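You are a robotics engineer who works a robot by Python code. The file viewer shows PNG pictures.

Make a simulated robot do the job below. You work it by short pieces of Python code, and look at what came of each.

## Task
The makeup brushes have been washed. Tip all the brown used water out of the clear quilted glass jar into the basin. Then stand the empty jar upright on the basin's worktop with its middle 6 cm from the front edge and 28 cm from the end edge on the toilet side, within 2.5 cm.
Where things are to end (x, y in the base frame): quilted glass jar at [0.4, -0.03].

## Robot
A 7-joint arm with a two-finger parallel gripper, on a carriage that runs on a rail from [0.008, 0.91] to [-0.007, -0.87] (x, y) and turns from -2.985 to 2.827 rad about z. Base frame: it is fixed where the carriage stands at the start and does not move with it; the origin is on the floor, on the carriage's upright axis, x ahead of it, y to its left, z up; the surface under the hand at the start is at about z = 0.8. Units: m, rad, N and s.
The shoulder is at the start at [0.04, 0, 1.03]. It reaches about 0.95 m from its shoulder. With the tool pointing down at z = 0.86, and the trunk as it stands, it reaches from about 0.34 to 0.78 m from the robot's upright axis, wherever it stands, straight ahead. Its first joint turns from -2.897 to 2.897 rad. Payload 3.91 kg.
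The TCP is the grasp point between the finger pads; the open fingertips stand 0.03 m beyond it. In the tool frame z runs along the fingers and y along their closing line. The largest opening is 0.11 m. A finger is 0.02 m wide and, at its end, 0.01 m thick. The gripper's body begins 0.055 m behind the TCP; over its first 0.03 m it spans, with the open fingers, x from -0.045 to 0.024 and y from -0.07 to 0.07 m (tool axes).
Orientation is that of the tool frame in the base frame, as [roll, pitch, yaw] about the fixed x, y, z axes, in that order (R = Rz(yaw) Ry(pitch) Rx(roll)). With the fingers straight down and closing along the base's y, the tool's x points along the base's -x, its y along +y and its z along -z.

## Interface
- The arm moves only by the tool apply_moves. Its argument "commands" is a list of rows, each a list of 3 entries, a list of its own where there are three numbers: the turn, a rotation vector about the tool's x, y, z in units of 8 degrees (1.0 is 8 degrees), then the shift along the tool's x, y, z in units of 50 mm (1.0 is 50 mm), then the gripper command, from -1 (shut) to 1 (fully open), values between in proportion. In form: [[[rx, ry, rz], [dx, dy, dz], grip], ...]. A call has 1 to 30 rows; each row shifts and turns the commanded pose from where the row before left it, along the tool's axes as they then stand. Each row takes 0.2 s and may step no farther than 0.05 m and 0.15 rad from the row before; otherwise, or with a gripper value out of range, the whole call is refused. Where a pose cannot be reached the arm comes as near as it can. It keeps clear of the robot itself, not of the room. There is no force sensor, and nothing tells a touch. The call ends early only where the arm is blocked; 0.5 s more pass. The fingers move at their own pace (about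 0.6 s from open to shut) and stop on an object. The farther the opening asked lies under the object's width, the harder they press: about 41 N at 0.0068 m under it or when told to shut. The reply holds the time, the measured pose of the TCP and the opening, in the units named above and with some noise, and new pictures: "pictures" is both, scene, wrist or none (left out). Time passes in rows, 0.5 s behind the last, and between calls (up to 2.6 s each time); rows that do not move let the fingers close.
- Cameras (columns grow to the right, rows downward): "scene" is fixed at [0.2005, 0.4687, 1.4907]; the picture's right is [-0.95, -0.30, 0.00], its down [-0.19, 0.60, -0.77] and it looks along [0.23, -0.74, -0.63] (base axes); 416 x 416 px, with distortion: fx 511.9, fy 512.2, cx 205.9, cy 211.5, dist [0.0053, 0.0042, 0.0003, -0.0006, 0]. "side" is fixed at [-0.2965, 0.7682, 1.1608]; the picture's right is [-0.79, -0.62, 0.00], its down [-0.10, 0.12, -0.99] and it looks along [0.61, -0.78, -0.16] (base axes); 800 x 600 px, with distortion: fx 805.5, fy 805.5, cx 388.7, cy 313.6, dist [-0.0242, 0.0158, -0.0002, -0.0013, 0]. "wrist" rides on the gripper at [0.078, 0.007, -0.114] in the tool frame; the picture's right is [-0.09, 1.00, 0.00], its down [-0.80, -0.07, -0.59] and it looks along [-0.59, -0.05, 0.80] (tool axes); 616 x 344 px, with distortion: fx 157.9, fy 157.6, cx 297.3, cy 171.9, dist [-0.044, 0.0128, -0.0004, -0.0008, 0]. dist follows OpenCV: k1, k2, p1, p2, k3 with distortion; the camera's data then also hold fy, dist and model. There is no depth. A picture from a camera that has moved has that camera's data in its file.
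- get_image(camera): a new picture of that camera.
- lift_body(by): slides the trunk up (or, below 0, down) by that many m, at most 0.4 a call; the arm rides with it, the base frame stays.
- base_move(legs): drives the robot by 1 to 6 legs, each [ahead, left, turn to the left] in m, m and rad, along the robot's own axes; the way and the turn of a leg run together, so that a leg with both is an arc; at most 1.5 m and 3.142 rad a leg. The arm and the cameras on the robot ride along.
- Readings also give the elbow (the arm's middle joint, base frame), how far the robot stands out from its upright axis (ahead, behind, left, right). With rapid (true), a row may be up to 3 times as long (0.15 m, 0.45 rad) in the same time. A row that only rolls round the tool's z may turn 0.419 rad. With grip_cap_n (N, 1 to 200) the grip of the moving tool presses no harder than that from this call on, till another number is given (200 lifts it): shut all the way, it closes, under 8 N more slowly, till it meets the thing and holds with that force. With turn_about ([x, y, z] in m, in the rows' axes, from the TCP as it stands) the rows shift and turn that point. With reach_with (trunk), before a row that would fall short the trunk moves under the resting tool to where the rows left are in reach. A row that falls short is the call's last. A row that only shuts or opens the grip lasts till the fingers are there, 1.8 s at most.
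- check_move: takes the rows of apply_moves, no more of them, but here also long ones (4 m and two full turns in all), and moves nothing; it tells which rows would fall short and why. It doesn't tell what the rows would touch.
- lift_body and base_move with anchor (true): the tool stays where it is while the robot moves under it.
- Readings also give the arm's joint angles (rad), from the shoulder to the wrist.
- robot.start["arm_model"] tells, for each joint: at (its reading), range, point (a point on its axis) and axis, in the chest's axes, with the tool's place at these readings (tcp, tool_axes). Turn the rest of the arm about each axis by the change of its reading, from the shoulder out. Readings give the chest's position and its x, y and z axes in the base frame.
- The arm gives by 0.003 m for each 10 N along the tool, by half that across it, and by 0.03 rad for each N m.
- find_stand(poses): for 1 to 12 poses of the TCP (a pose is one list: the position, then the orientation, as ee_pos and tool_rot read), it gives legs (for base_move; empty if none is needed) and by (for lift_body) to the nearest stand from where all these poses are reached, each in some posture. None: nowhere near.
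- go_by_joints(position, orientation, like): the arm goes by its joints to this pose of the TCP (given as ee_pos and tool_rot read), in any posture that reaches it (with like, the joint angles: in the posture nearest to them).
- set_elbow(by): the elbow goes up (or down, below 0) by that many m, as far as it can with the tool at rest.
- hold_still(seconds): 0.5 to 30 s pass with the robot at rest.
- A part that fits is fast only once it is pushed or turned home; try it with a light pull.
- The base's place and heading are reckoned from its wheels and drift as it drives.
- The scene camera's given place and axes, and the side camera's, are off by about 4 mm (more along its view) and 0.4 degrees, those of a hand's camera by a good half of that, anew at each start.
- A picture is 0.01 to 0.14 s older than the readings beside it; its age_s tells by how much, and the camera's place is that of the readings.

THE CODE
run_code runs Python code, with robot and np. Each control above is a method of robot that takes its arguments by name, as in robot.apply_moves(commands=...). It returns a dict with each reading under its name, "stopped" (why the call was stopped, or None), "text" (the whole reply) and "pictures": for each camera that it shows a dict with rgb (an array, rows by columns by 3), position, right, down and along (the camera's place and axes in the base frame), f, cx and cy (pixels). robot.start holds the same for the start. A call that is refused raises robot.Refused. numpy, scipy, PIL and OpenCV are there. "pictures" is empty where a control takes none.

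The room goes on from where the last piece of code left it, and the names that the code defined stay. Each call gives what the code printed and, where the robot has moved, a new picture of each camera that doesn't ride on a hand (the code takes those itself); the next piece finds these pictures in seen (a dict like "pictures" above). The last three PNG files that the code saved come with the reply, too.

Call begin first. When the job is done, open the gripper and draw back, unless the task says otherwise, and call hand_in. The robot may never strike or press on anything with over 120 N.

Request:
begin()

```text
The code runs in /workdir/runs/start0.
time: 0.0
ee_pos: [0.3789, -0.315, 1.1273]
tool_rot: [-3.141, 0.001, -3.141]
gripper_width: 0.1097
joint angles: [0.721, 0.182, -0.03, 1.674, 0.005, 1.288, -0.752]
elbow: [0.1166, -0.0694, 1.3944]
trunk travel left (down, up): [-0.475, 0.115]
robot x, y, heading: [0.0041, -0.0023, 0.001]
stands out: [0.434, 0.209, 1.121, 1.081]
chest position: [0.0015, -0.0003, 1.0298]
chest axes: [[1.0, 0.0, 0.0], [0.0, 1.0, 0.0], [0.0, 0.0, 1.0]]
at 0 s; pictures: scene, side
```

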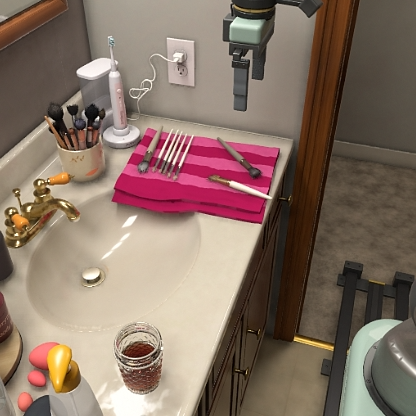

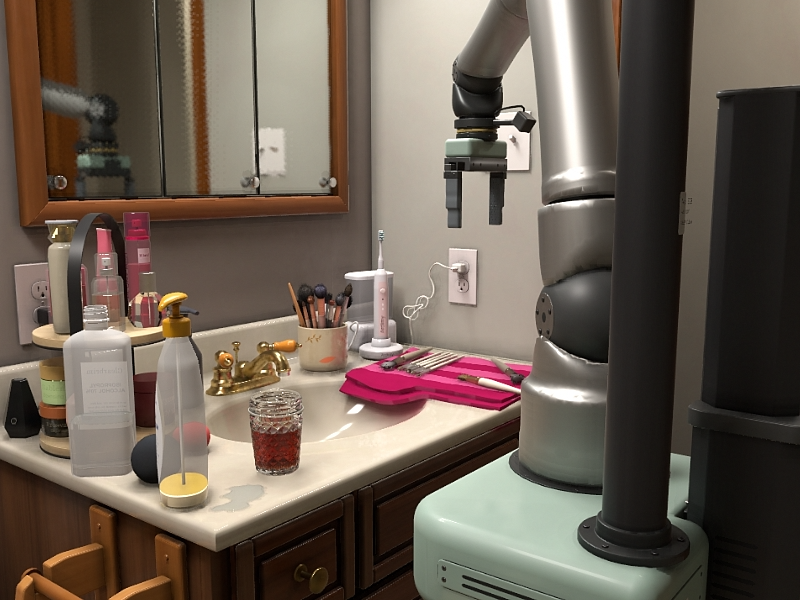

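```python
import json
from PIL import Image
s=robot.start
for k,v in s.items():
    if k!='pictures': print(k, v)
for k,p in s['pictures'].items():
    print(k,{a:b for a,b in p.items() if a!='rgb'})
r=robot.get_image(camera='wrist')
print(r['text'])
p=r['pictures']['wrist']
print({a:b for a,b in p.items() if a!='rgb'})
Image.fromarray(p['rgb']).resize((1232,688),Image.LANCZOS).save('w.png')
Image.fromarray(s['pictures']['scene']['rgb']).resize((1248,1248),Image.LANCZOS).save('sc.png')
Image.fromarray(s['pictures']['side']['rgb']).crop((0,250,560,600)).resize((1680,1050),Image.LANCZOS).save('sd.png')
```

```text
stopped None
text time: 0.0
ee_pos: [0.3789, -0.315, 1.1273]
tool_rot: [-3.141, 0.001, -3.141]
gripper_width: 0.1097
joint angles: [0.721, 0.182, -0.03, 1.674, 0.005, 1.288, -0.752]
elbow: [0.1166, -0.0694, 1.3944]
trunk travel left (down, up): [-0.475, 0.115]
robot x, y, heading: [0.0041, -0.0023, 0.001]
stands out: [0.434, 0.209, 1.121, 1.081]
chest position: [0.0015, -0.0003, 1.0298]
chest axes: [[1.0, 0.0, 0.0], [0.0, 1.0, 0.0], [0.0, 0.0, 1.0]]
time 0.0
ee_pos [0.3789, -0.315, 1.1273]
tool_rot [-3.141, 0.001, -3.141]
gripper_width 0.1097
joint angles [0.721, 0.182, -0.03, 1.674, 0.005, 1.288, -0.752]
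elbow [0.1166, -0.0694, 1.3944]
trunk travel left (down, up) [-0.475, 0.115]
robot x, y, heading [0.0041, -0.0023, 0.001]
stands out [0.434, 0.209, 1.121, 1.081]
chest position [0.0015, -0.0003, 1.0298]
chest axes [[1.0, 0.0, 0.0], [0.0, 1.0, 0.0], [0.0, 0.0, 1.0]]
arm_model {'at': [0.72169, 0.18082, -0.03002, 1.67325, 0.00559, 1.28753, -0.75294], 'range': [[-2.86234, 2.86234], [-1.46608, 2.05949], [-2.56563, 2.56563], [0.03491, 2.56563], [-2.86234, 2.86234], [-2.00713, 2.00713], [-3.00197, 3.00197]], 'point': [[0.04, 0.0, -0.16], [0.04, 0.0, 0.0], [0.0554, -0.0135, 0.1121], [0.1185, -0.0705, 0.367], [0.207, -0.1532, 0.3711], [0.3786, -0.3139, 0.3027], [0.3786, -0.3139, 0.2327]], 'axis': [[0.0, 0.0, -1.0], [0.6606, 0.7507, 0.0], [0.135, -0.1188, 0.9837], [0.6824, 0.7309, -0.0054], [0.7008, -0.6564, -0.2793], [0.6836, 0.7299, -0.0001], [0.0001, -0.0001, -1.0]], 'slides': [False, False, False, False, False, False, False], 'tcp': [0.3786, -0.3139, 0.0977], 'tool_axes': [[-1.0, -0.0002, -0.0001], [-0.0002, 1.0, -0.0001], [0.0001, -0.0001, -1.0]]}
scene {'position': array([0.2005, 0.4687, 1.4907]), 'right': array([-0.9529, -0.3033,  0.    ]), 'down': array([-0.192 ,  0.6032, -0.7741]), 'along': array([ 0.2348, -0.7377, -0.633 ]), 'f': 511.9, 'cx': 205.9, 'cy': 211.5, 'fy': 512.2, 'dist': array([ 0.0053,  0.0042,  0.0003, -0.0006,  0.    ]), 'model': 'radial', 'age_s': 0.018}
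wrist {'position': array([ 0.301 , -0.3063,  1.2407]), 'right': array([8.820e-02, 9.961e-01, 3.000e-04]), 'down': array([ 0.8012, -0.071 ,  0.5942]), 'along': array([ 0.5919, -0.0522, -0.8043]), 'f': 157.9, 'cx': 297.3, 'cy': 171.9, 'fy': 157.6, 'dist': array([-0.044 ,  0.0128, -0.0004, -0.0008,  0.    ]), 'model': 'radial', 'age_s': 0.018}
side {'position': array([-0.2965,  0.7682,  1.1608]), 'right': array([-0.7876, -0.6162,  0.    ]), 'down': array([-0.097 ,  0.124 , -0.9875]), 'along': array([ 0.6085, -0.7777, -0.1574]), 'f': 805.5, 'cx': 388.7, 'cy': 313.6, 'fy': 805.5, 'dist': array([-0.0242,  0.0158, -0.0002, -0.0013,  0.    ]), 'model': 'radial', 'age_s': 0.025}
taken
{'position': array([ 0.301 , -0.3063,  1.2407]), 'right': array([8.820e-02, 9.961e-01, 3.000e-04]), 'down': array([ 0.8012, -0.071 ,  0.5942]), 'along': array([ 0.5919, -0.0522, -0.8043]), 'f': 157.9, 'cx': 297.3, 'cy': 171.9, 'fy': 157.6, 'dist': array([-0.044 ,  0.0128, -0.0004, -0.0008,  0.    ]), 'model': 'radial', 'age_s': 0.018}
at 0 s; pictures: w.png, sc.png, sd.png
```

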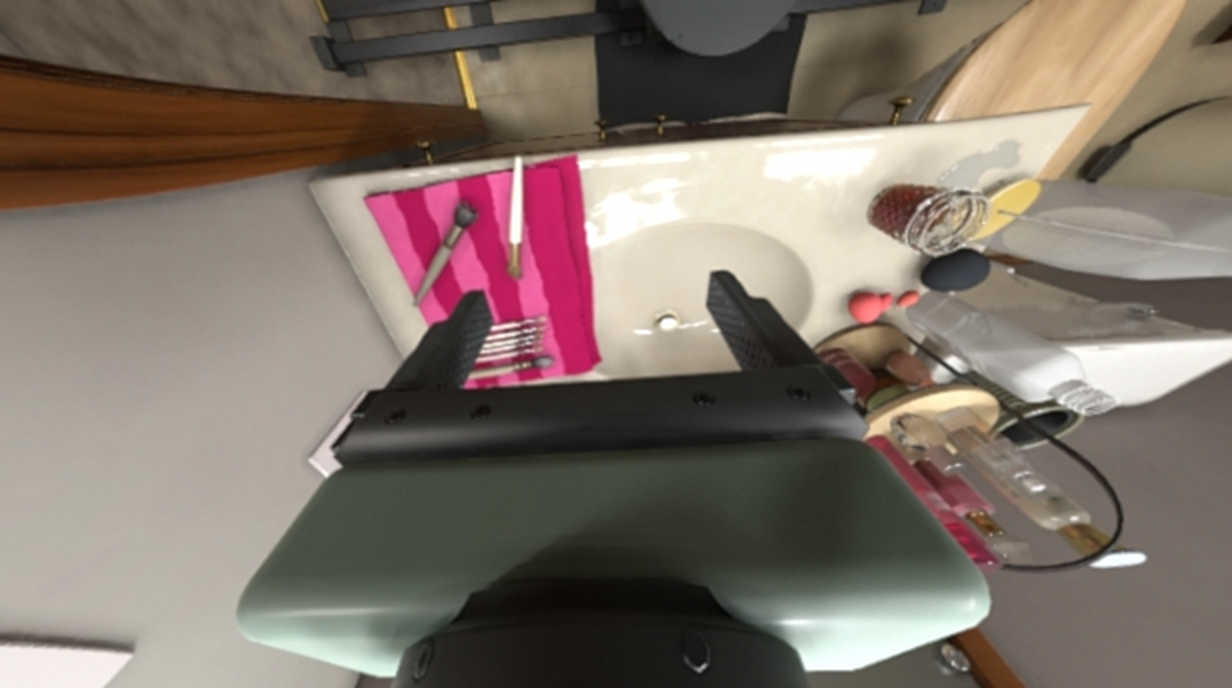

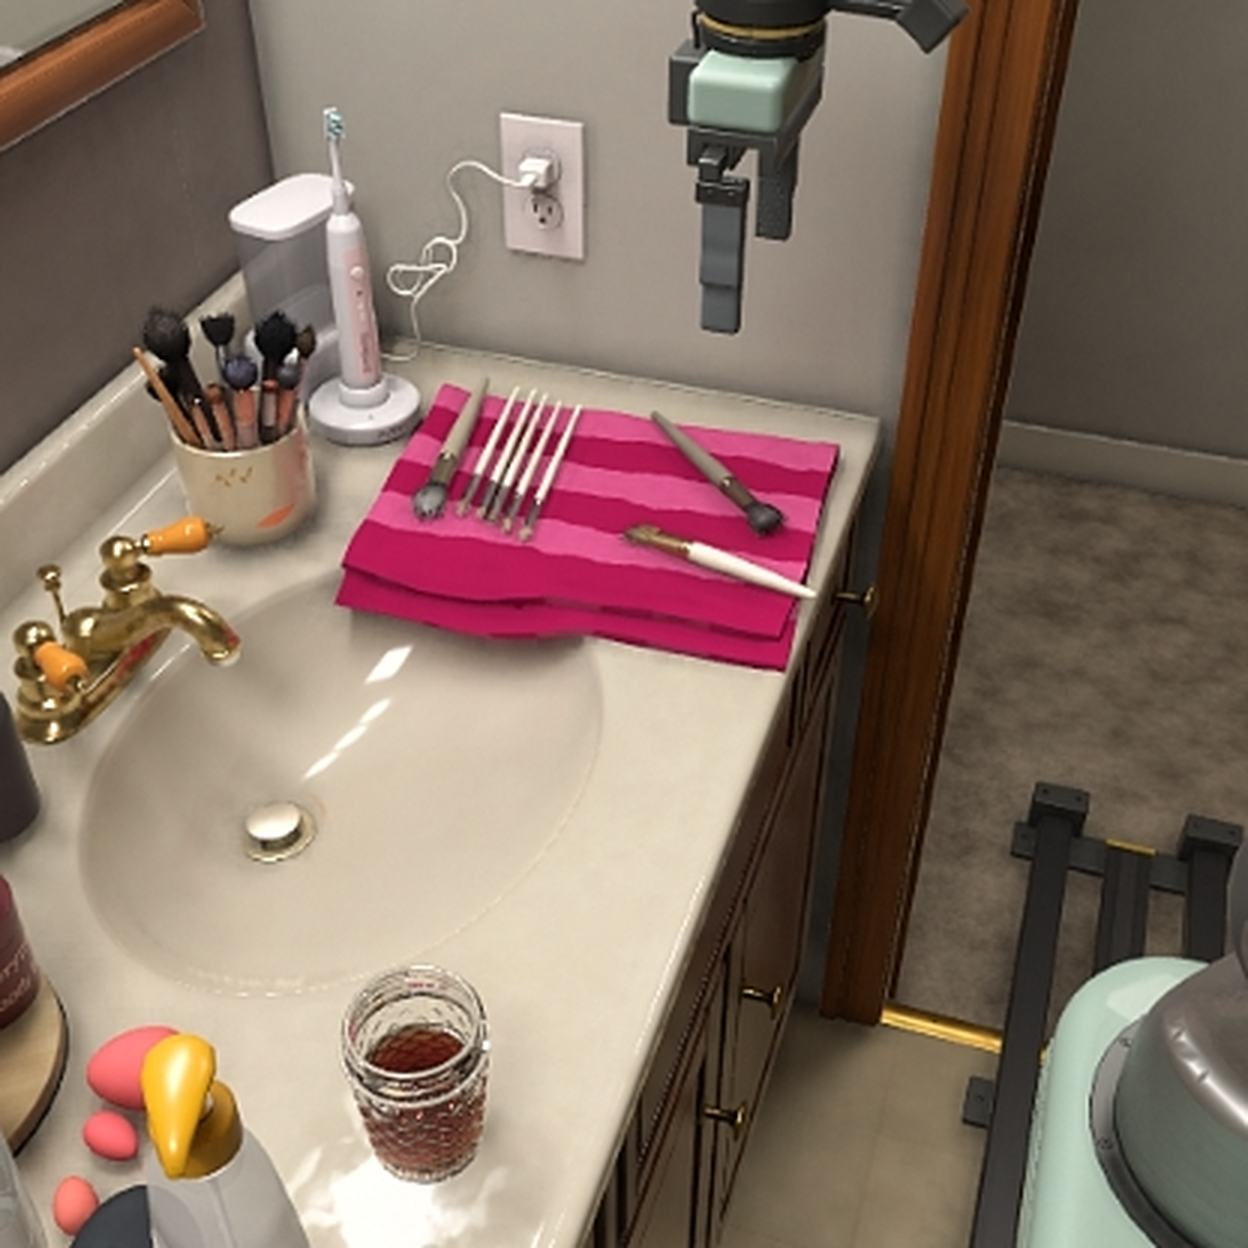

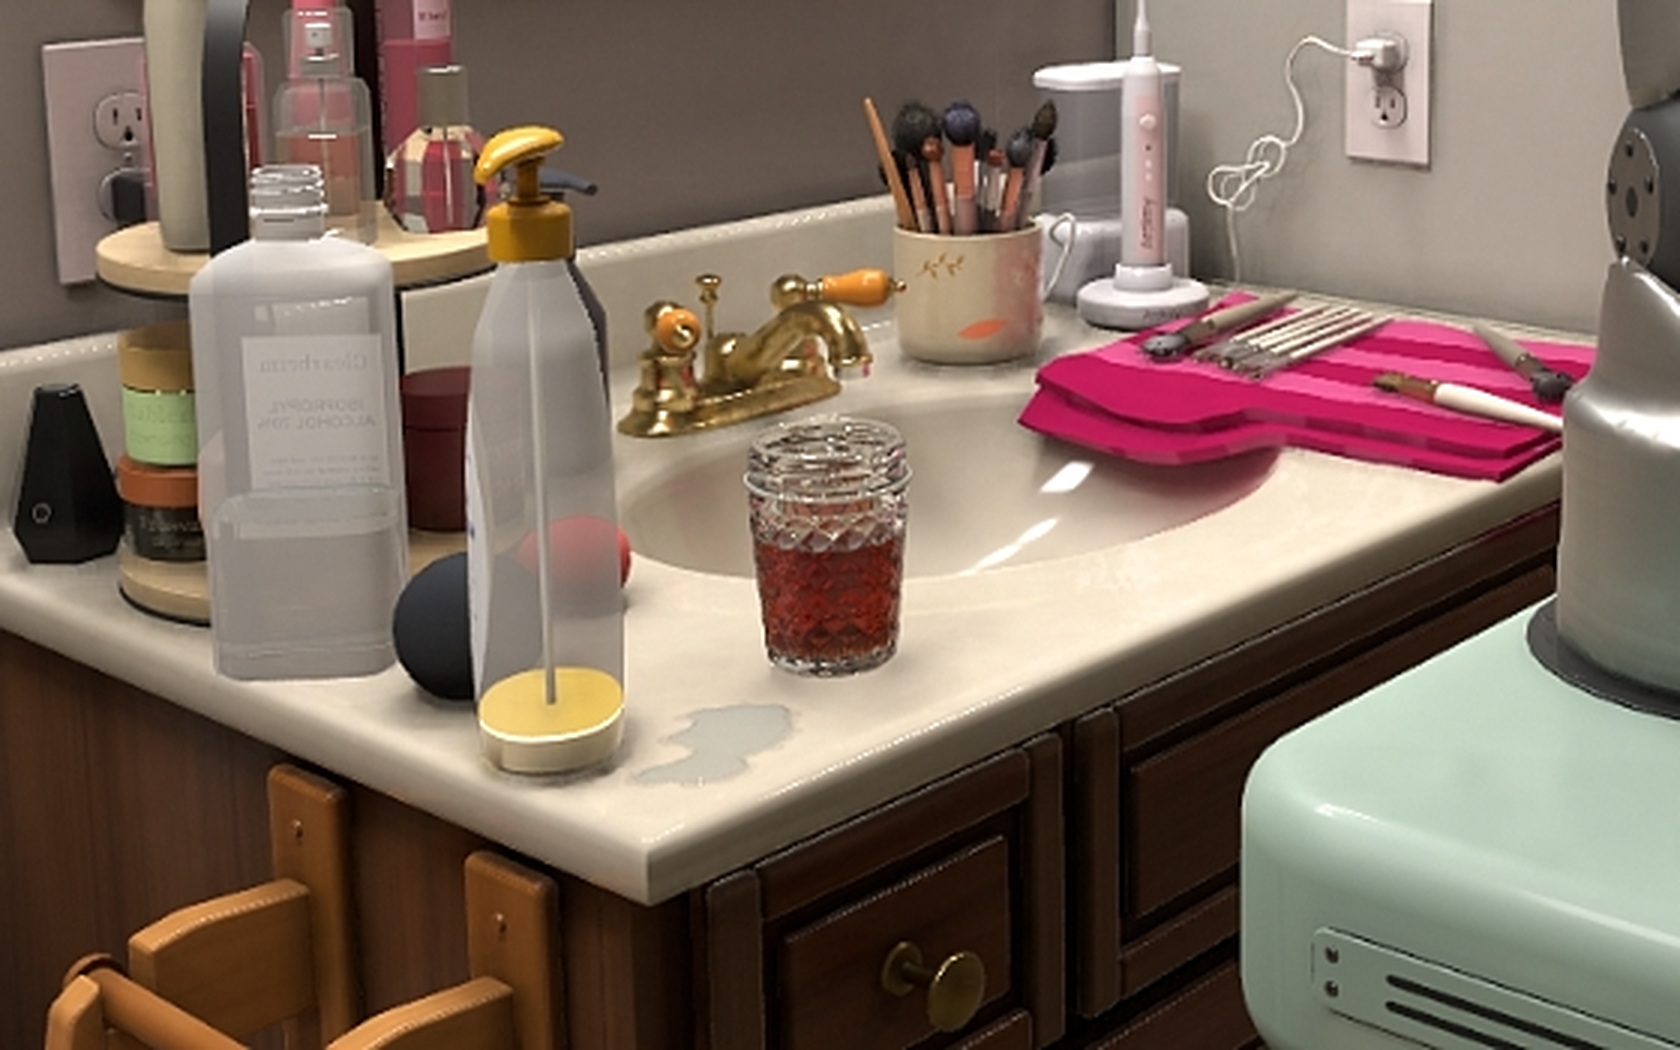

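```python
import cv2
from scipy.spatial.transform import Rotation as Rot
def K(p): return np.array([[p['f'],0,p['cx']],[0,p.get('fy',p['f']),p['cy']],[0,0,1.]])
def ray(p,u,v):
    n=cv2.undistortPointsIter(np.array([[[u,v]]],float),K(p),np.array(p['dist'],float),None,None,(cv2.TERM_CRITERIA_COUNT|cv2.TERM_CRITERIA_EPS,100,1e-9))[0,0]
    d=n[0]*np.array(p['right'])+n[1]*np.array(p['down'])+np.array(p['along'])
    return np.array(p['position']),d/np.linalg.norm(d)
def onz(p,u,v,z):
    o,d=ray(p,u,v); return o+d*(z-o[2])/d[2]
def proj(p,X):
    X=np.atleast_2d(np.array(X,float))
    R=np.array([p['right'],p['down'],p['along']])
    c=(X-np.array(p['position']))@R.T
    uv,_=cv2.projectPoints(c,np.zeros(3),np.zeros(3),K(p),np.array(p['dist'],float))
    return uv[:,0]
def tri(*obs):
    A=np.zeros((3,3));b=np.zeros(3);rs=[]
    for p,u,v in obs:
        o,d=ray(p,u,v);M=np.eye(3)-np.outer(d,d);A+=M;b+=M@o;rs.append((o,M))
    X=np.linalg.solve(A,b)
    return X.round(4),[round(float(np.linalg.norm(M@(X-o))),4) for o,M in rs]
SC=s['pictures']['scene'];SD=s['pictures']['side'];W0=p
def sc(u,v): return (SC,(u+.5)/3-.5,(v+.5)/3-.5)
def sd(u,v): return (SD,(u+.5)/3-.5,(v+.5)/3-.5+250)
def w0(u,v): return (W0,(u+.5)/2-.5,(v+.5)/2-.5)
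print('jar top',tri(sc(416,1022),sd(828,437)),tri(sc(416,1022),sd(828,437),w0(955,220)))
print('jar bot',tri(sc(428,1140),sd(831,652)))
print('corner near',tri(sd(650,850),w0(1090,104)))
print('corner far',tri(sc(878,420),w0(310,182)))
print('drain',tri(sc(275,822),w0(667,320)))
print('spout',tri(sc(225,655),sd(855,370)))
print('pump top',tri(sc(185,1050),sd(530,132)))
print('towel corner',tri(sc(783,668),sd(1503,478),w0(577,156)))
print('towel corner2',tri(sc(336,603),sd(1020,423),w0(600,362)))
print('toothbrush tip',tri(sc(333,112),(SD,381,231)))
for z in (0.79,0.8):
  print(z)
  for uv in [(878,420),(783,668),(660,1000),(560,1240),(600,690),(560,830),(450,940),(280,995),(130,945),(80,850),(130,700),(330,575)]:
    print(uv,onz(*sc(*uv),z).round(3))
  for uv in [(650,850),(0,590),(1500,480),(550,750),(300,670),(450,690),(831,652)]:
    print('sd',uv,onz(*sd(*uv),z).round(3))
```

```text
jar top (array([0.4238, 0.0786, 0.8991]), [0.0003, 0.0003]) (array([0.424 , 0.0768, 0.8971]), [0.0004, 0.0021, 0.0024])
jar bot (array([0.4247, 0.0798, 0.8045]), [0.0003, 0.0003])
corner near (array([0.3406, 0.2494, 0.7988]), [0.0003, 0.0003])
corner far (array([ 0.3329, -0.6725,  0.8055]), [0.0007, 0.0007])
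drain (array([ 0.6644, -0.1884,  0.6876]), [0.0046, 0.0046])
spout (array([ 0.6827, -0.1915,  0.8401]), [0.0001, 0.0001])
pump top (array([0.4427, 0.2082, 1.0408]), [0.0015, 0.0015])
towel corner (array([ 0.3371, -0.332 ,  0.8046]), [0.0006, 0.0016, 0.002])
towel corner2 (array([ 0.679 , -0.3305,  0.7815]), [0.0018, 0.0008, 0.0017])
toothbrush tip (array([ 0.7462, -0.5415,  1.0682]), [0.0021, 0.0021])
0.79
(878, 420) [ 0.335 -0.698  0.79 ]
(783, 668) [ 0.339 -0.349  0.79 ]
(660, 1000) [ 0.341 -0.049  0.79 ]
(560, 1240) [0.347 0.103 0.79 ]
(600, 690) [ 0.455 -0.287  0.79 ]
(560, 830) [ 0.437 -0.154  0.79 ]
(450, 940) [ 0.469 -0.053  0.79 ]
(280, 995) [0.545 0.012 0.79 ]
(130, 945) [0.644 0.007 0.79 ]
(80, 850) [ 0.713 -0.049  0.79 ]
(130, 700) [ 0.758 -0.18   0.79 ]
(330, 575) [ 0.691 -0.351  0.79 ]
sd (650, 850) [0.355 0.237 0.79 ]
sd (0, 590) [0.829 0.238 0.79 ]
sd (1500, 480) [ 0.361 -0.374  0.79 ]
sd (550, 750) [0.46 0.2  0.79]
sd (300, 670) [0.619 0.211 0.79 ]
sd (450, 690) [0.547 0.185 0.79 ]
sd (831, 652) [0.454 0.051 0.79 ]
0.8
(878, 420) [ 0.333 -0.682  0.8  ]
(783, 668) [ 0.337 -0.337  0.8  ]
(660, 1000) [ 0.339 -0.041  0.8  ]
(560, 1240) [0.345 0.108 0.8  ]
(600, 690) [ 0.451 -0.277  0.8  ]
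(560, 830) [ 0.434 -0.145  0.8  ]
(450, 940) [ 0.465 -0.045  0.8  ]
(280, 995) [0.54  0.019 0.8  ]
(130, 945) [0.637 0.013 0.8  ]
(80, 850) [ 0.706 -0.042  0.8  ]
(130, 700) [ 0.75  -0.171  0.8  ]
(330, 575) [ 0.684 -0.339  0.8  ]
sd (650, 850) [0.338 0.251 0.8  ]
sd (0, 590) [0.799 0.253 0.8  ]
sd (1500, 480) [ 0.343 -0.343  0.8  ]
sd (550, 750) [0.44  0.215 0.8  ]
sd (300, 670) [0.594 0.226 0.8  ]
sd (450, 690) [0.525 0.2   0.8  ]
sd (831, 652) [0.434 0.071 0.8  ]
at 0 s; pictures: none, as the robot has not moved
```

```python
from scipy.optimize import least_squares
AM=s['arm_model'];q0=np.array(AM['at']);RG=np.array(AM['range']);PT=np.array(AM['point']);AX=np.array(AM['axis']);AX/=np.linalg.norm(AX,axis=1)[:,None]
TA=np.array(AM['tool_axes']).T
CH=np.array(s['chest position'])
def fk(q,ch=None):
    ch=CH if ch is None else ch
    R=np.eye(3);t=np.zeros(3);pts=[]
    for i in range(7):
        pts.append(R@PT[i]+t+ch)
        Ri=Rot.from_rotvec(AX[i]*(q[i]-q0[i])).as_matrix()
        t=R@(PT[i]-Ri@PT[i])+t;R=R@Ri
    return R@np.array(AM['tcp'])+t+ch,R@TA,np.array(pts)
def ik(P,R,qs,w=0.002,ch=None):
    def f(q):
        p_,R_,_=fk(q,ch)
        return np.r_[p_-P,0.3*Rot.from_matrix(R_@R.T).as_rotvec(),w*(q-qs)]
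    r=least_squares(f,np.clip(qs,RG[:,0]+1e-3,RG[:,1]-1e-3),bounds=(RG[:,0],RG[:,1]))
    return r.x,np.linalg.norm(r.fun[:6])
def side(yaw,tilt):
    y,t=np.radians([yaw,tilt])
    z=np.array([np.cos(y)*np.cos(t),np.sin(y)*np.cos(t),-np.sin(t)])
    x=np.array([np.cos(y)*np.sin(t),np.sin(y)*np.sin(t),np.cos(t)])
    return np.c_[x,np.cross(z,x),z]
np.set_printoptions(precision=3,suppress=True,linewidth=150)
rng=np.random.default_rng(0)
for yaw in (60,75,90):
    R=side(yaw,15);P=np.array([0.424,0.079,0.855])
    print('yaw',yaw)
    sols=[]
    for k in range(25):
        qs=np.array([0,0.5,0,2.2,rng.uniform(-2.5,2.5),rng.uniform(-1.8,1.8),rng.uniform(-2.8,2.8)])
        q,e=ik(P,R,qs)
        if e<2e-3 and not any(np.linalg.norm(q-a)<0.8 for a in sols):
            sols.append(q);print(q,round(e,4),fk(q)[2][3])
# jar profile from side picture
for name,(ul,ur,v) in dict(top=(752,905,437),ring=(743,913,478),up=(750,908,520),mid=(755,903,590),low=(768,897,650)).items():
    o,d=ray(*sd((ul+ur)/2,v));t=np.linalg.norm((np.array([0.424,0.079])-o[:2]))/np.linalg.norm(d[:2]);X=o+d*t
    print(name,X,(ur-ul)/3/805.5*((X-o)@SD['along']))
Image.fromarray(SD['rgb']).crop((230,375,320,485)).resize((900,1100),Image.BICUBIC).save('j.png')
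```

```text
yaw 60
[-0.467  1.067 -0.788  2.451 -1.095 -1.994 -3.002] 0.0001 [0.362 0.132 1.19 ]
[ 0.389  0.793  0.075  2.452  1.792  1.277 -0.115] 0.0 [ 0.318 -0.11   1.27 ]
[ 0.526  0.808  0.213  2.452 -1.371 -1.176  3.002] 0.0003 [ 0.305 -0.144  1.266]
[ 0.902  0.931  0.592  2.452  1.707  0.855 -0.201] 0.0 [ 0.259 -0.241  1.231]
[ 1.449  1.574  1.149  2.452  0.336 -0.001  0.899] 0.0 [ 0.122 -0.373  1.013]
[ 1.449  1.574  1.149  2.452 -2.862  0.001 -2.185] 0.0001 [ 0.122 -0.373  1.013]
yaw 75
[0.56  0.824 0.247 2.305 1.421 1.134 0.056] 0.0 [ 0.304 -0.154  1.261]
[1.349 1.457 1.128 2.305 0.142 0.346 1.099] 0.0 [ 0.158 -0.363  1.057]
[ 0.065  0.83  -0.277  2.305  1.577  1.512  0.028] 0.0001 [ 0.345 -0.03   1.259]
[ 1.008  1.017  0.73   2.305 -1.973 -0.727 -2.943] 0.0 [ 0.243 -0.273  1.206]
[ 1.401  1.575  1.196  2.305  2.862 -0.355 -1.651] 0.0 [ 0.141 -0.369  1.014]
yaw 90
[ 0.557  0.86   0.286  2.151 -2.032 -1.172 -2.905] 0.0 [ 0.312 -0.156  1.25 ]
[0.935 1.031 0.72  2.151 0.798 0.872 0.484] 0.0 [ 0.264 -0.259  1.201]
[ 1.147  1.253  0.985  2.151 -2.751 -0.698 -2.297] 0.0 [ 0.222 -0.322  1.129]
[0.462 0.843 0.179 2.151 1.159 1.242 0.202] 0.0 [ 0.321 -0.132  1.255]
[ 1.312  1.583  1.233  2.151  2.862 -0.676 -1.685] 0.0 [ 0.173 -0.358  1.013]
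[1.225 1.381 1.094 2.151 0.125 0.658 1.086] 0.0 [ 0.201 -0.343  1.084]
top [0.424 0.079 0.899] 0.06430654019918125
ring [0.424 0.079 0.881] 0.07164259522760524
up [0.424 0.079 0.863] 0.06677436326699744
mid [0.425 0.08  0.832] 0.06283897829910898
low [0.424 0.079 0.805] 0.055002932626487484
at 0 s; pictures: j.png
```

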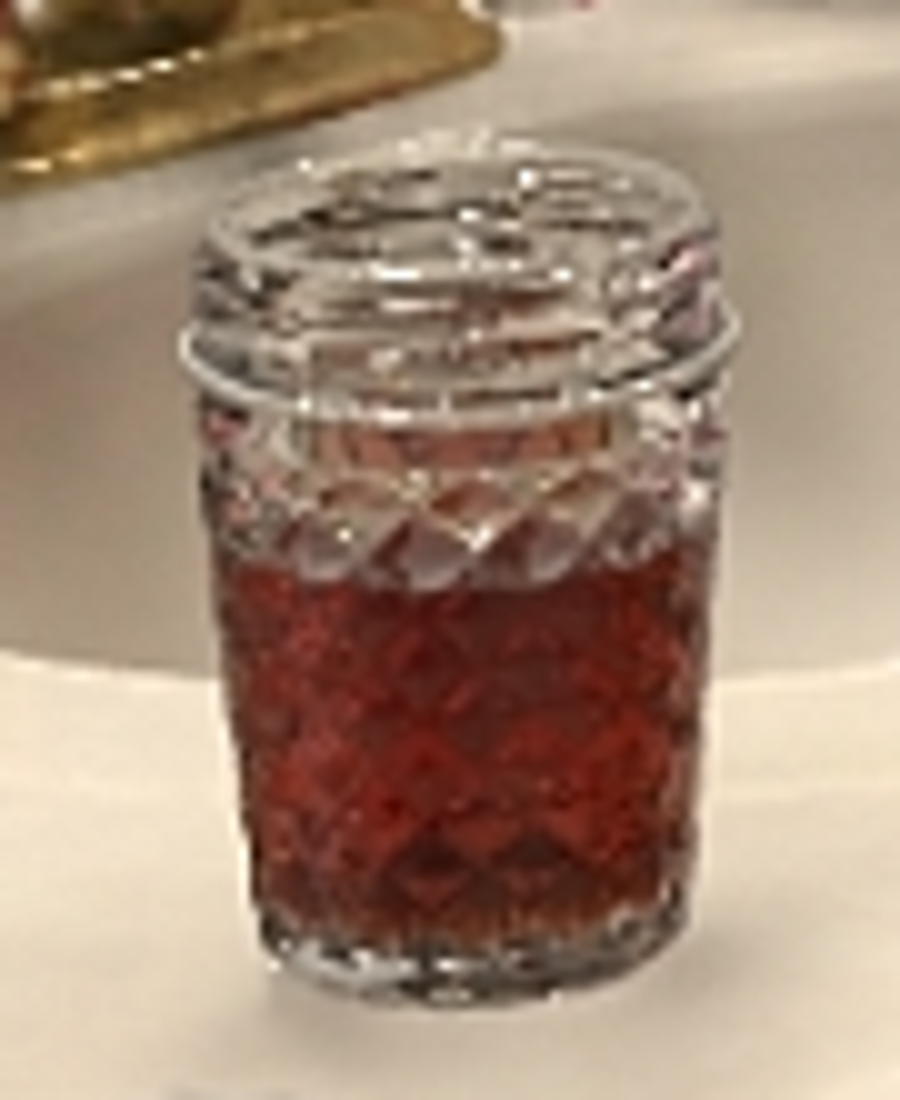

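```python
last=dict(s)
def pose(r=None):
    r=r or last
    return np.array(r['ee_pos']),Rot.from_euler('xyz',r['tool_rot']).as_matrix()
def rows_for(path,g,start=None):
    P,R=start or pose();out=[]
    for P1,R1 in path:
        out.append([(Rot.from_matrix(R.T@R1).as_rotvec()/np.radians(8)).tolist(),(R.T@(P1-P)/0.05).tolist(),g]);P,R=P1,R1
    return out
def line(P1,R1,ds=0.02,da=0.1,start=None,smooth=True):
    P,R=start or pose();P1=np.array(P1,float)
    rv=Rot.from_matrix(R.T@R1).as_rotvec()
    n=max(np.linalg.norm(P1-P)/ds,np.linalg.norm(rv)/da,1)
    n=int(np.ceil(n*(1.3 if smooth else 1)))+(1 if smooth else 0)
    v=np.ones(n)
    if smooth:
        k=np.arange(n)+.5;v=np.minimum(1,np.minimum(k,n-k)/max(n*0.2,0.5))
    ts=np.cumsum(v)/v.sum()
    return [(P+(P1-P)*t,R@Rot.from_rotvec(rv*t).as_matrix()) for t in ts]
def show(r):
    print({k:r.get(k) for k in ('stopped','time','ee_pos','tool_rot','gripper_width','joint angles','elbow','chest position')})
def run(path,g,**kw):
    global last
    rows=rows_for(path,g)
    for i in range(0,len(rows),30):
        r=robot.apply_moves(commands=rows[i:i+30],**kw);last=r
        if r['stopped']: print('STOP',r['text']);break
    show(r);return r
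def simq(path,q=None,every=3):
    q=np.array(last['joint angles']) if q is None else q
    for i,(P,R) in enumerate(path):
        q,e=ik(P,R,q)
        if i%every==0 or i==len(path)-1: print(i,P,q,round(e,4),'wrist',fk(q)[2][5],'elb',fk(q)[2][3])
    return q
RGp=side(78,15)
JAR=np.array([0.424,0.079,0.85])
Phi=np.array([0.405,-0.06,1.02])
path=line(Phi,RGp,ds=0.03,da=0.12)
print(len(path));q=simq(path)
print(robot.check_move(commands=rows_for(path,1))['text'])
```

```text
24
0 [ 0.379 -0.314  1.127] [ 0.722  0.182 -0.031  1.674  0.007  1.293 -0.747] 0.0 wrist [ 0.38  -0.315  1.332] elb [ 0.12  -0.071  1.397]
3 [ 0.381 -0.293  1.118] [ 0.699  0.217 -0.031  1.657  0.036  1.391 -0.609] 0.0 wrist [ 0.396 -0.314  1.321] elb [ 0.132 -0.077  1.393]
6 [ 0.385 -0.254  1.102] [ 0.668  0.28  -0.035  1.648  0.134  1.543 -0.368] 0.0 wrist [ 0.419 -0.316  1.294] elb [ 0.152 -0.089  1.385]
9 [ 0.389 -0.214  1.085] [ 0.651  0.333 -0.042  1.679  0.278  1.644 -0.14 ] 0.0 wrist [ 0.43  -0.318  1.257] elb [ 0.168 -0.099  1.376]
12 [ 0.393 -0.174  1.068] [ 0.643  0.372 -0.05   1.754  0.452  1.689  0.068] 0.0 wrist [ 0.429 -0.315  1.213] elb [ 0.179 -0.106  1.37 ]
15 [ 0.397 -0.134  1.051] [ 0.638  0.396 -0.057  1.871  0.646  1.684  0.249] 0.0 wrist [ 0.415 -0.305  1.164] elb [ 0.186 -0.11   1.366]
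18 [ 0.401 -0.095  1.035] [ 0.632  0.412 -0.057  2.022  0.857  1.641  0.39 ] 0.0 wrist [ 0.391 -0.283  1.114] elb [ 0.191 -0.112  1.363]
21 [ 0.404 -0.066  1.022] [ 0.626  0.421 -0.051  2.147  1.024  1.596  0.465] 0.0 wrist [ 0.368 -0.259  1.079] elb [ 0.194 -0.113  1.361]
23 [ 0.405 -0.06   1.02 ] [ 0.624  0.423 -0.049  2.172  1.057  1.587  0.477] 0.0 wrist [ 0.364 -0.254  1.073] elb [ 0.195 -0.113  1.361]
every row is in reach
at 0 s; pictures: scene, side
```

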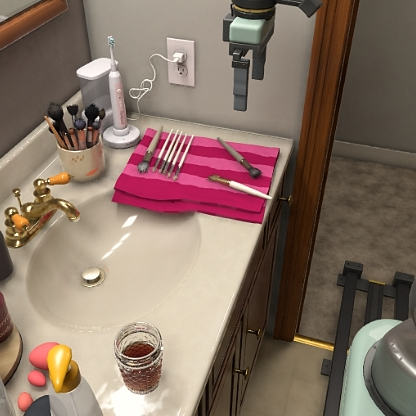

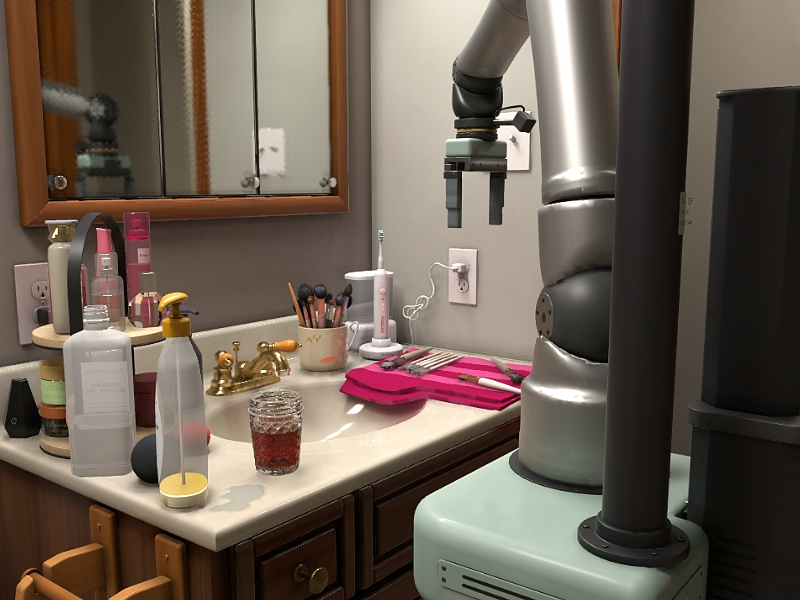

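```python
r=run(path,1)
def wr(name='w.png',k=2):
    p=robot.get_image(camera='wrist')['pictures']['wrist']
    Image.fromarray(p['rgb']).resize((616*k,344*k),Image.LANCZOS).save(name);return p
W1=wr()
print(proj(W1,[[.424,.079,.899],[.424,.079,.8]])*2)
```

```text
{'stopped': None, 'time': 5.3, 'ee_pos': [0.4034, -0.0583, 1.0208], 'tool_rot': [-3.137, -1.31, 1.36], 'gripper_width': 0.1097, 'joint angles': [0.613, 0.426, -0.056, 2.168, 1.059, 1.592, 0.478], 'elbow': [0.1962, -0.108, 1.3615], 'chest position': [0.0015, -0.0003, 1.0298]}
[[592.168 307.651]
 [599.439 363.632]]
at 5 s; pictures: scene, side, w.png
```

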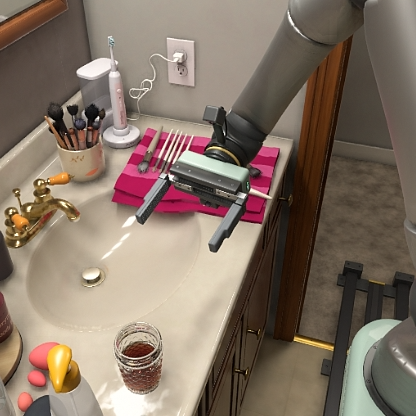

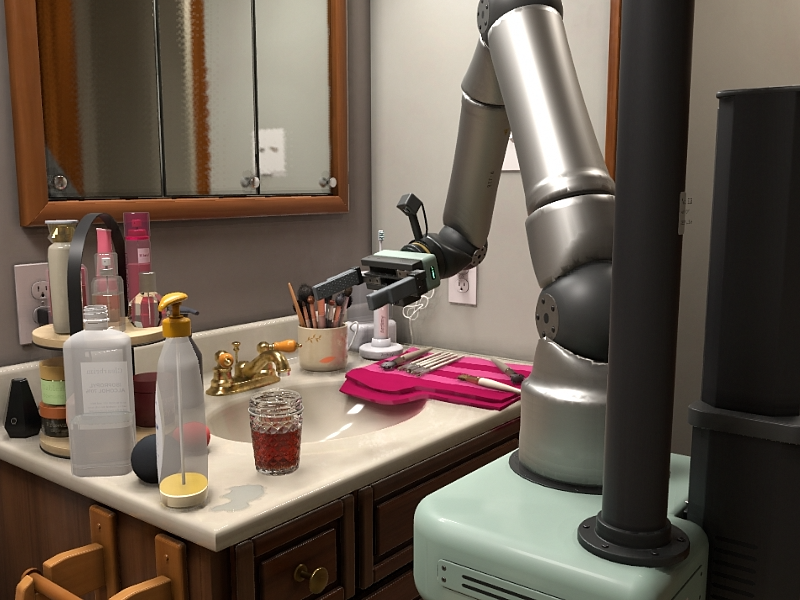

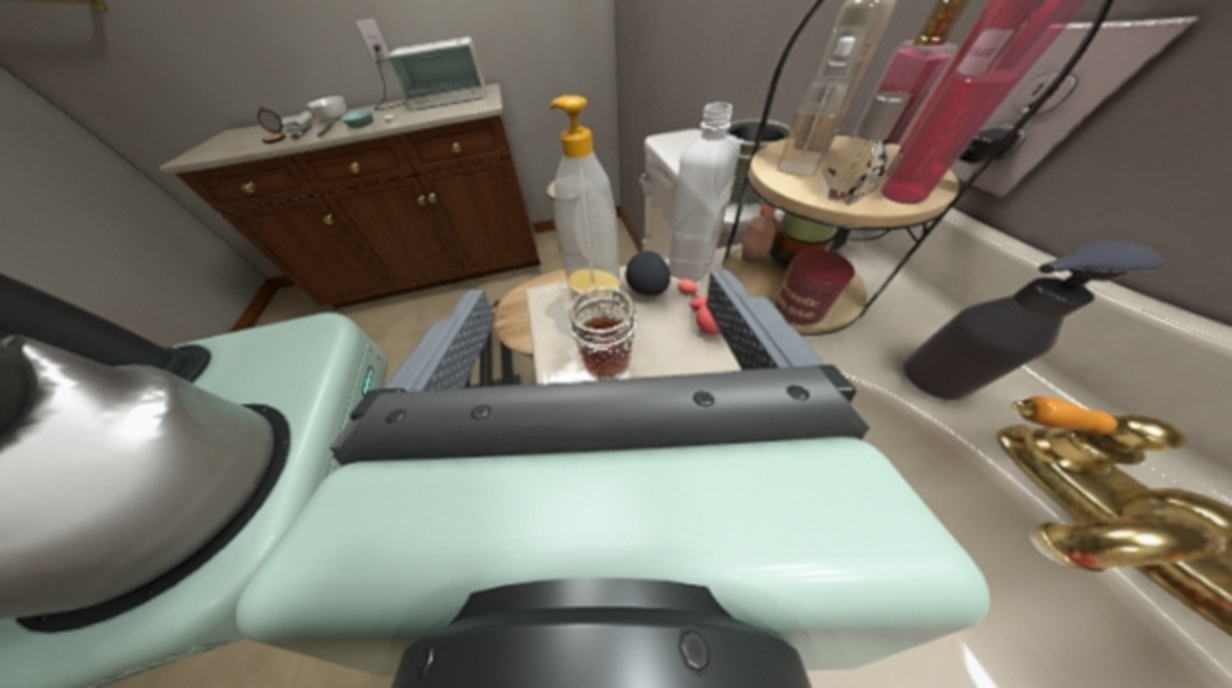

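```python
Ppre=JAR+np.array([0.003,0,0.005])-RGp[:,2]*0.10
path=line(Ppre,RGp,ds=0.02)
simq(path)
print(robot.check_move(commands=rows_for(path,1))['text'])
r=run(path,1)
W2=wr()
def circ(c,rad,R=np.eye(3),n=48):
    a=np.linspace(0,2*np.pi,n,endpoint=False)
    return np.array(c)+rad*(np.outer(np.cos(a),R[:,0])+np.outer(np.sin(a),R[:,1]))
def crop(p,box,k,name,pts=None):
    im=np.array(Image.fromarray(p['rgb']).crop(box).resize(((box[2]-box[0])*k,(box[3]-box[1])*k),Image.BICUBIC))
    if pts is not None:
        for u,v in proj(p,pts):
            cv2.circle(im,(int(round((u-box[0]+.5)*k)),int(round((v-box[1]+.5)*k))),2,(0,255,0),-1)
    Image.fromarray(im).save(name)
def jarpts(x,y,z0=0.8): return np.r_[circ([x,y,z0+0.099],0.032),circ([x,y,z0+0.081],0.036),circ([x,y,z0+0.003],0.027)]
crop(W2,(220,80,380,200),7,'wz.png',jarpts(.424,.079))
```

```text
0 [ 0.403 -0.057  1.017] [ 0.613  0.426 -0.057  2.18   1.06   1.585  0.467] 0.0 wrist [ 0.363 -0.251  1.07 ] elb [ 0.197 -0.112  1.36 ]
3 [ 0.405 -0.044  0.975] [ 0.598  0.517 -0.043  2.209  1.088  1.514  0.369] 0.0 wrist [ 0.364 -0.238  1.028] elb [ 0.223 -0.126  1.342]
6 [ 0.406 -0.03   0.927] [ 0.581  0.63  -0.026  2.224  1.128  1.44   0.262] 0.0 wrist [ 0.365 -0.223  0.98 ] elb [ 0.254 -0.141  1.314]
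9 [ 0.407 -0.017  0.884] [ 0.567  0.74  -0.009  2.22   1.169  1.382  0.17 ] 0.0 wrist [ 0.366 -0.21   0.938] elb [ 0.281 -0.153  1.285]
10 [ 0.407 -0.015  0.881] [ 0.566  0.75  -0.007  2.219  1.173  1.378  0.163] 0.0 wrist [ 0.366 -0.209  0.934] elb [ 0.283 -0.154  1.282]
every row is in reach
{'stopped': None, 'time': 8.0, 'ee_pos': [0.4083, -0.0154, 0.8808], 'tool_rot': [3.141, -1.313, 1.357], 'gripper_width': 0.1097, 'joint angles': [0.569, 0.756, -0.002, 2.211, 1.176, 1.377, 0.166], 'elbow': [0.2819, -0.1559, 1.2823], 'chest position': [0.0015, -0.0003, 1.0298]}
at 9 s; pictures: scene, side, w.png, wz.png
```

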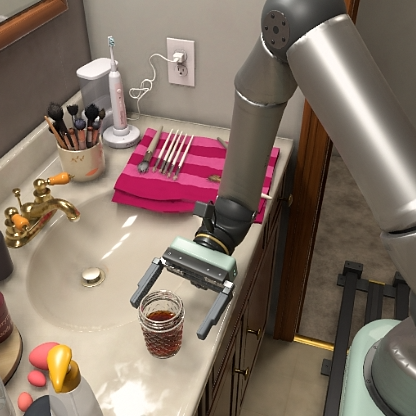

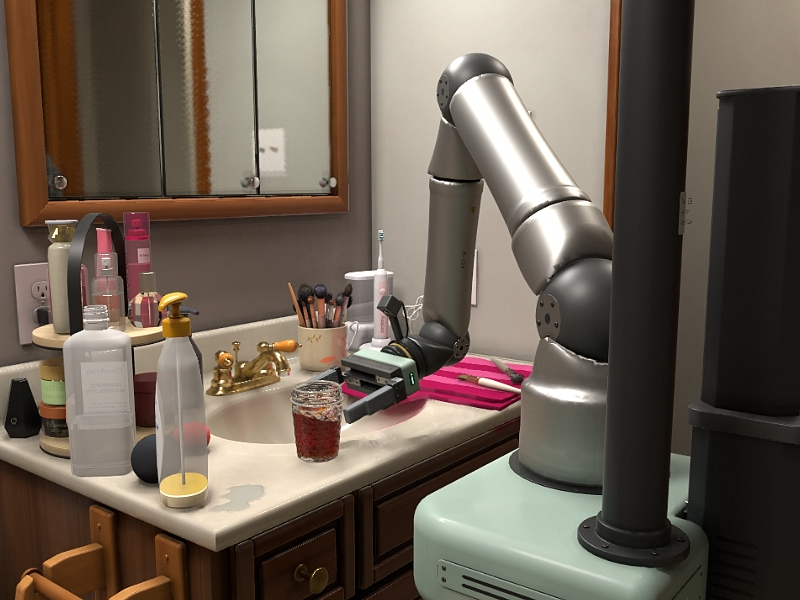

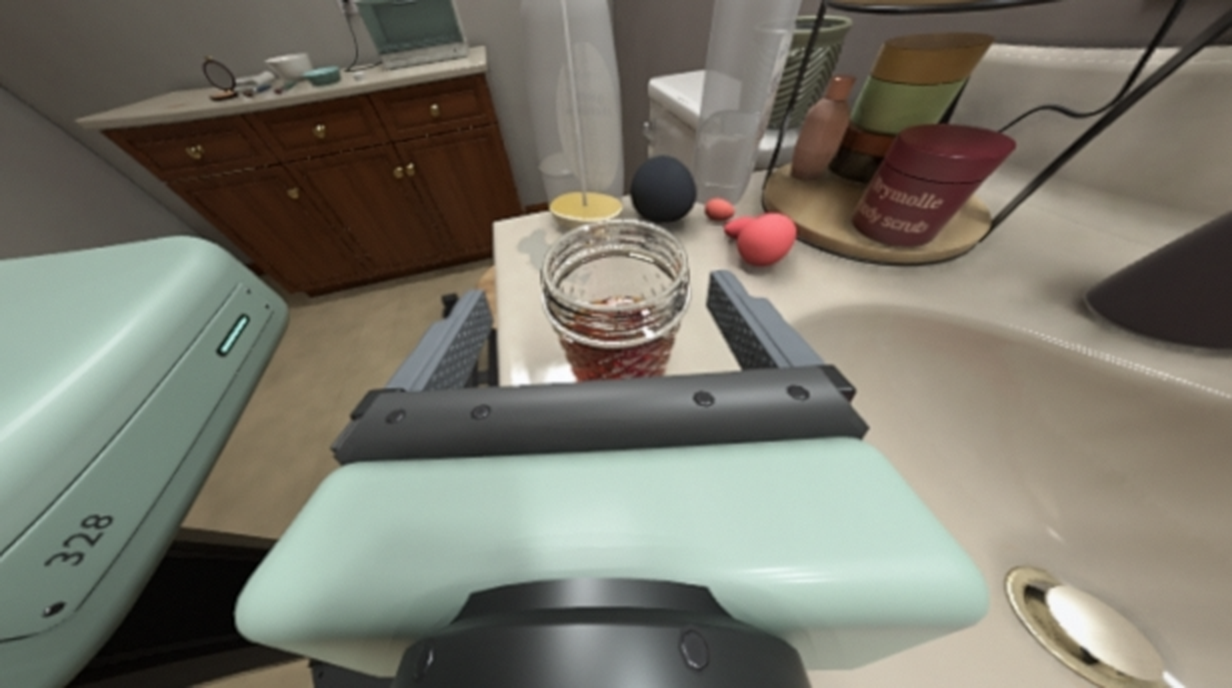

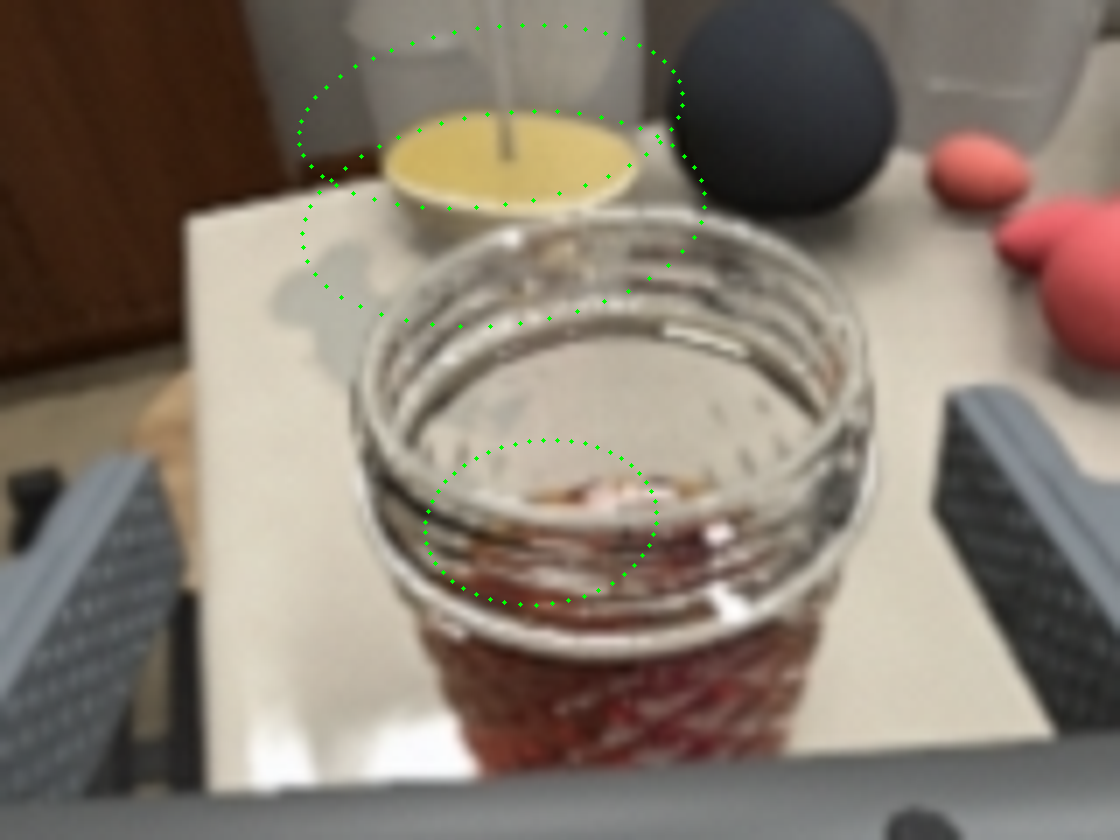

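```python
A=dict(seen)
print('now top',tri((A['scene'],162,308.5),(A['side'],316.5,386)))
r=robot.hold_still(seconds=2);last=r;show(r)
B={c:robot.get_image(camera=c)['pictures'][c] for c in ('scene','side','wrist')}
def cr(p,box,k): return np.array(Image.fromarray(p['rgb']).crop(box).resize(((box[2]-box[0])*k,(box[3]-box[1])*k),Image.BICUBIC))
Image.fromarray(np.hstack([cr(A['scene'],(110,270,210,390),6),cr(B['scene'],(110,270,210,390),6)])).save('a.png')
Image.fromarray(np.hstack([cr(A['side'],(260,360,360,480),6),cr(B['side'],(260,360,360,480),6)])).save('b.png')
crop(B['wrist'],(220,80,380,200),7,'wz.png')
```

```text
now top (array([0.412, 0.016, 0.9  ]), [0.0002, 0.0002])
{'stopped': None, 'time': 11.8, 'ee_pos': [0.4083, -0.0155, 0.8809], 'tool_rot': [3.141, -1.313, 1.358], 'gripper_width': 0.1097, 'joint angles': [0.569, 0.756, -0.003, 2.211, 1.176, 1.377, 0.166], 'elbow': [0.2819, -0.1559, 1.2823], 'chest position': [0.0015, -0.0003, 1.0298]}
at 12 s; pictures: scene, side, a.png, b.png, wz.png
```

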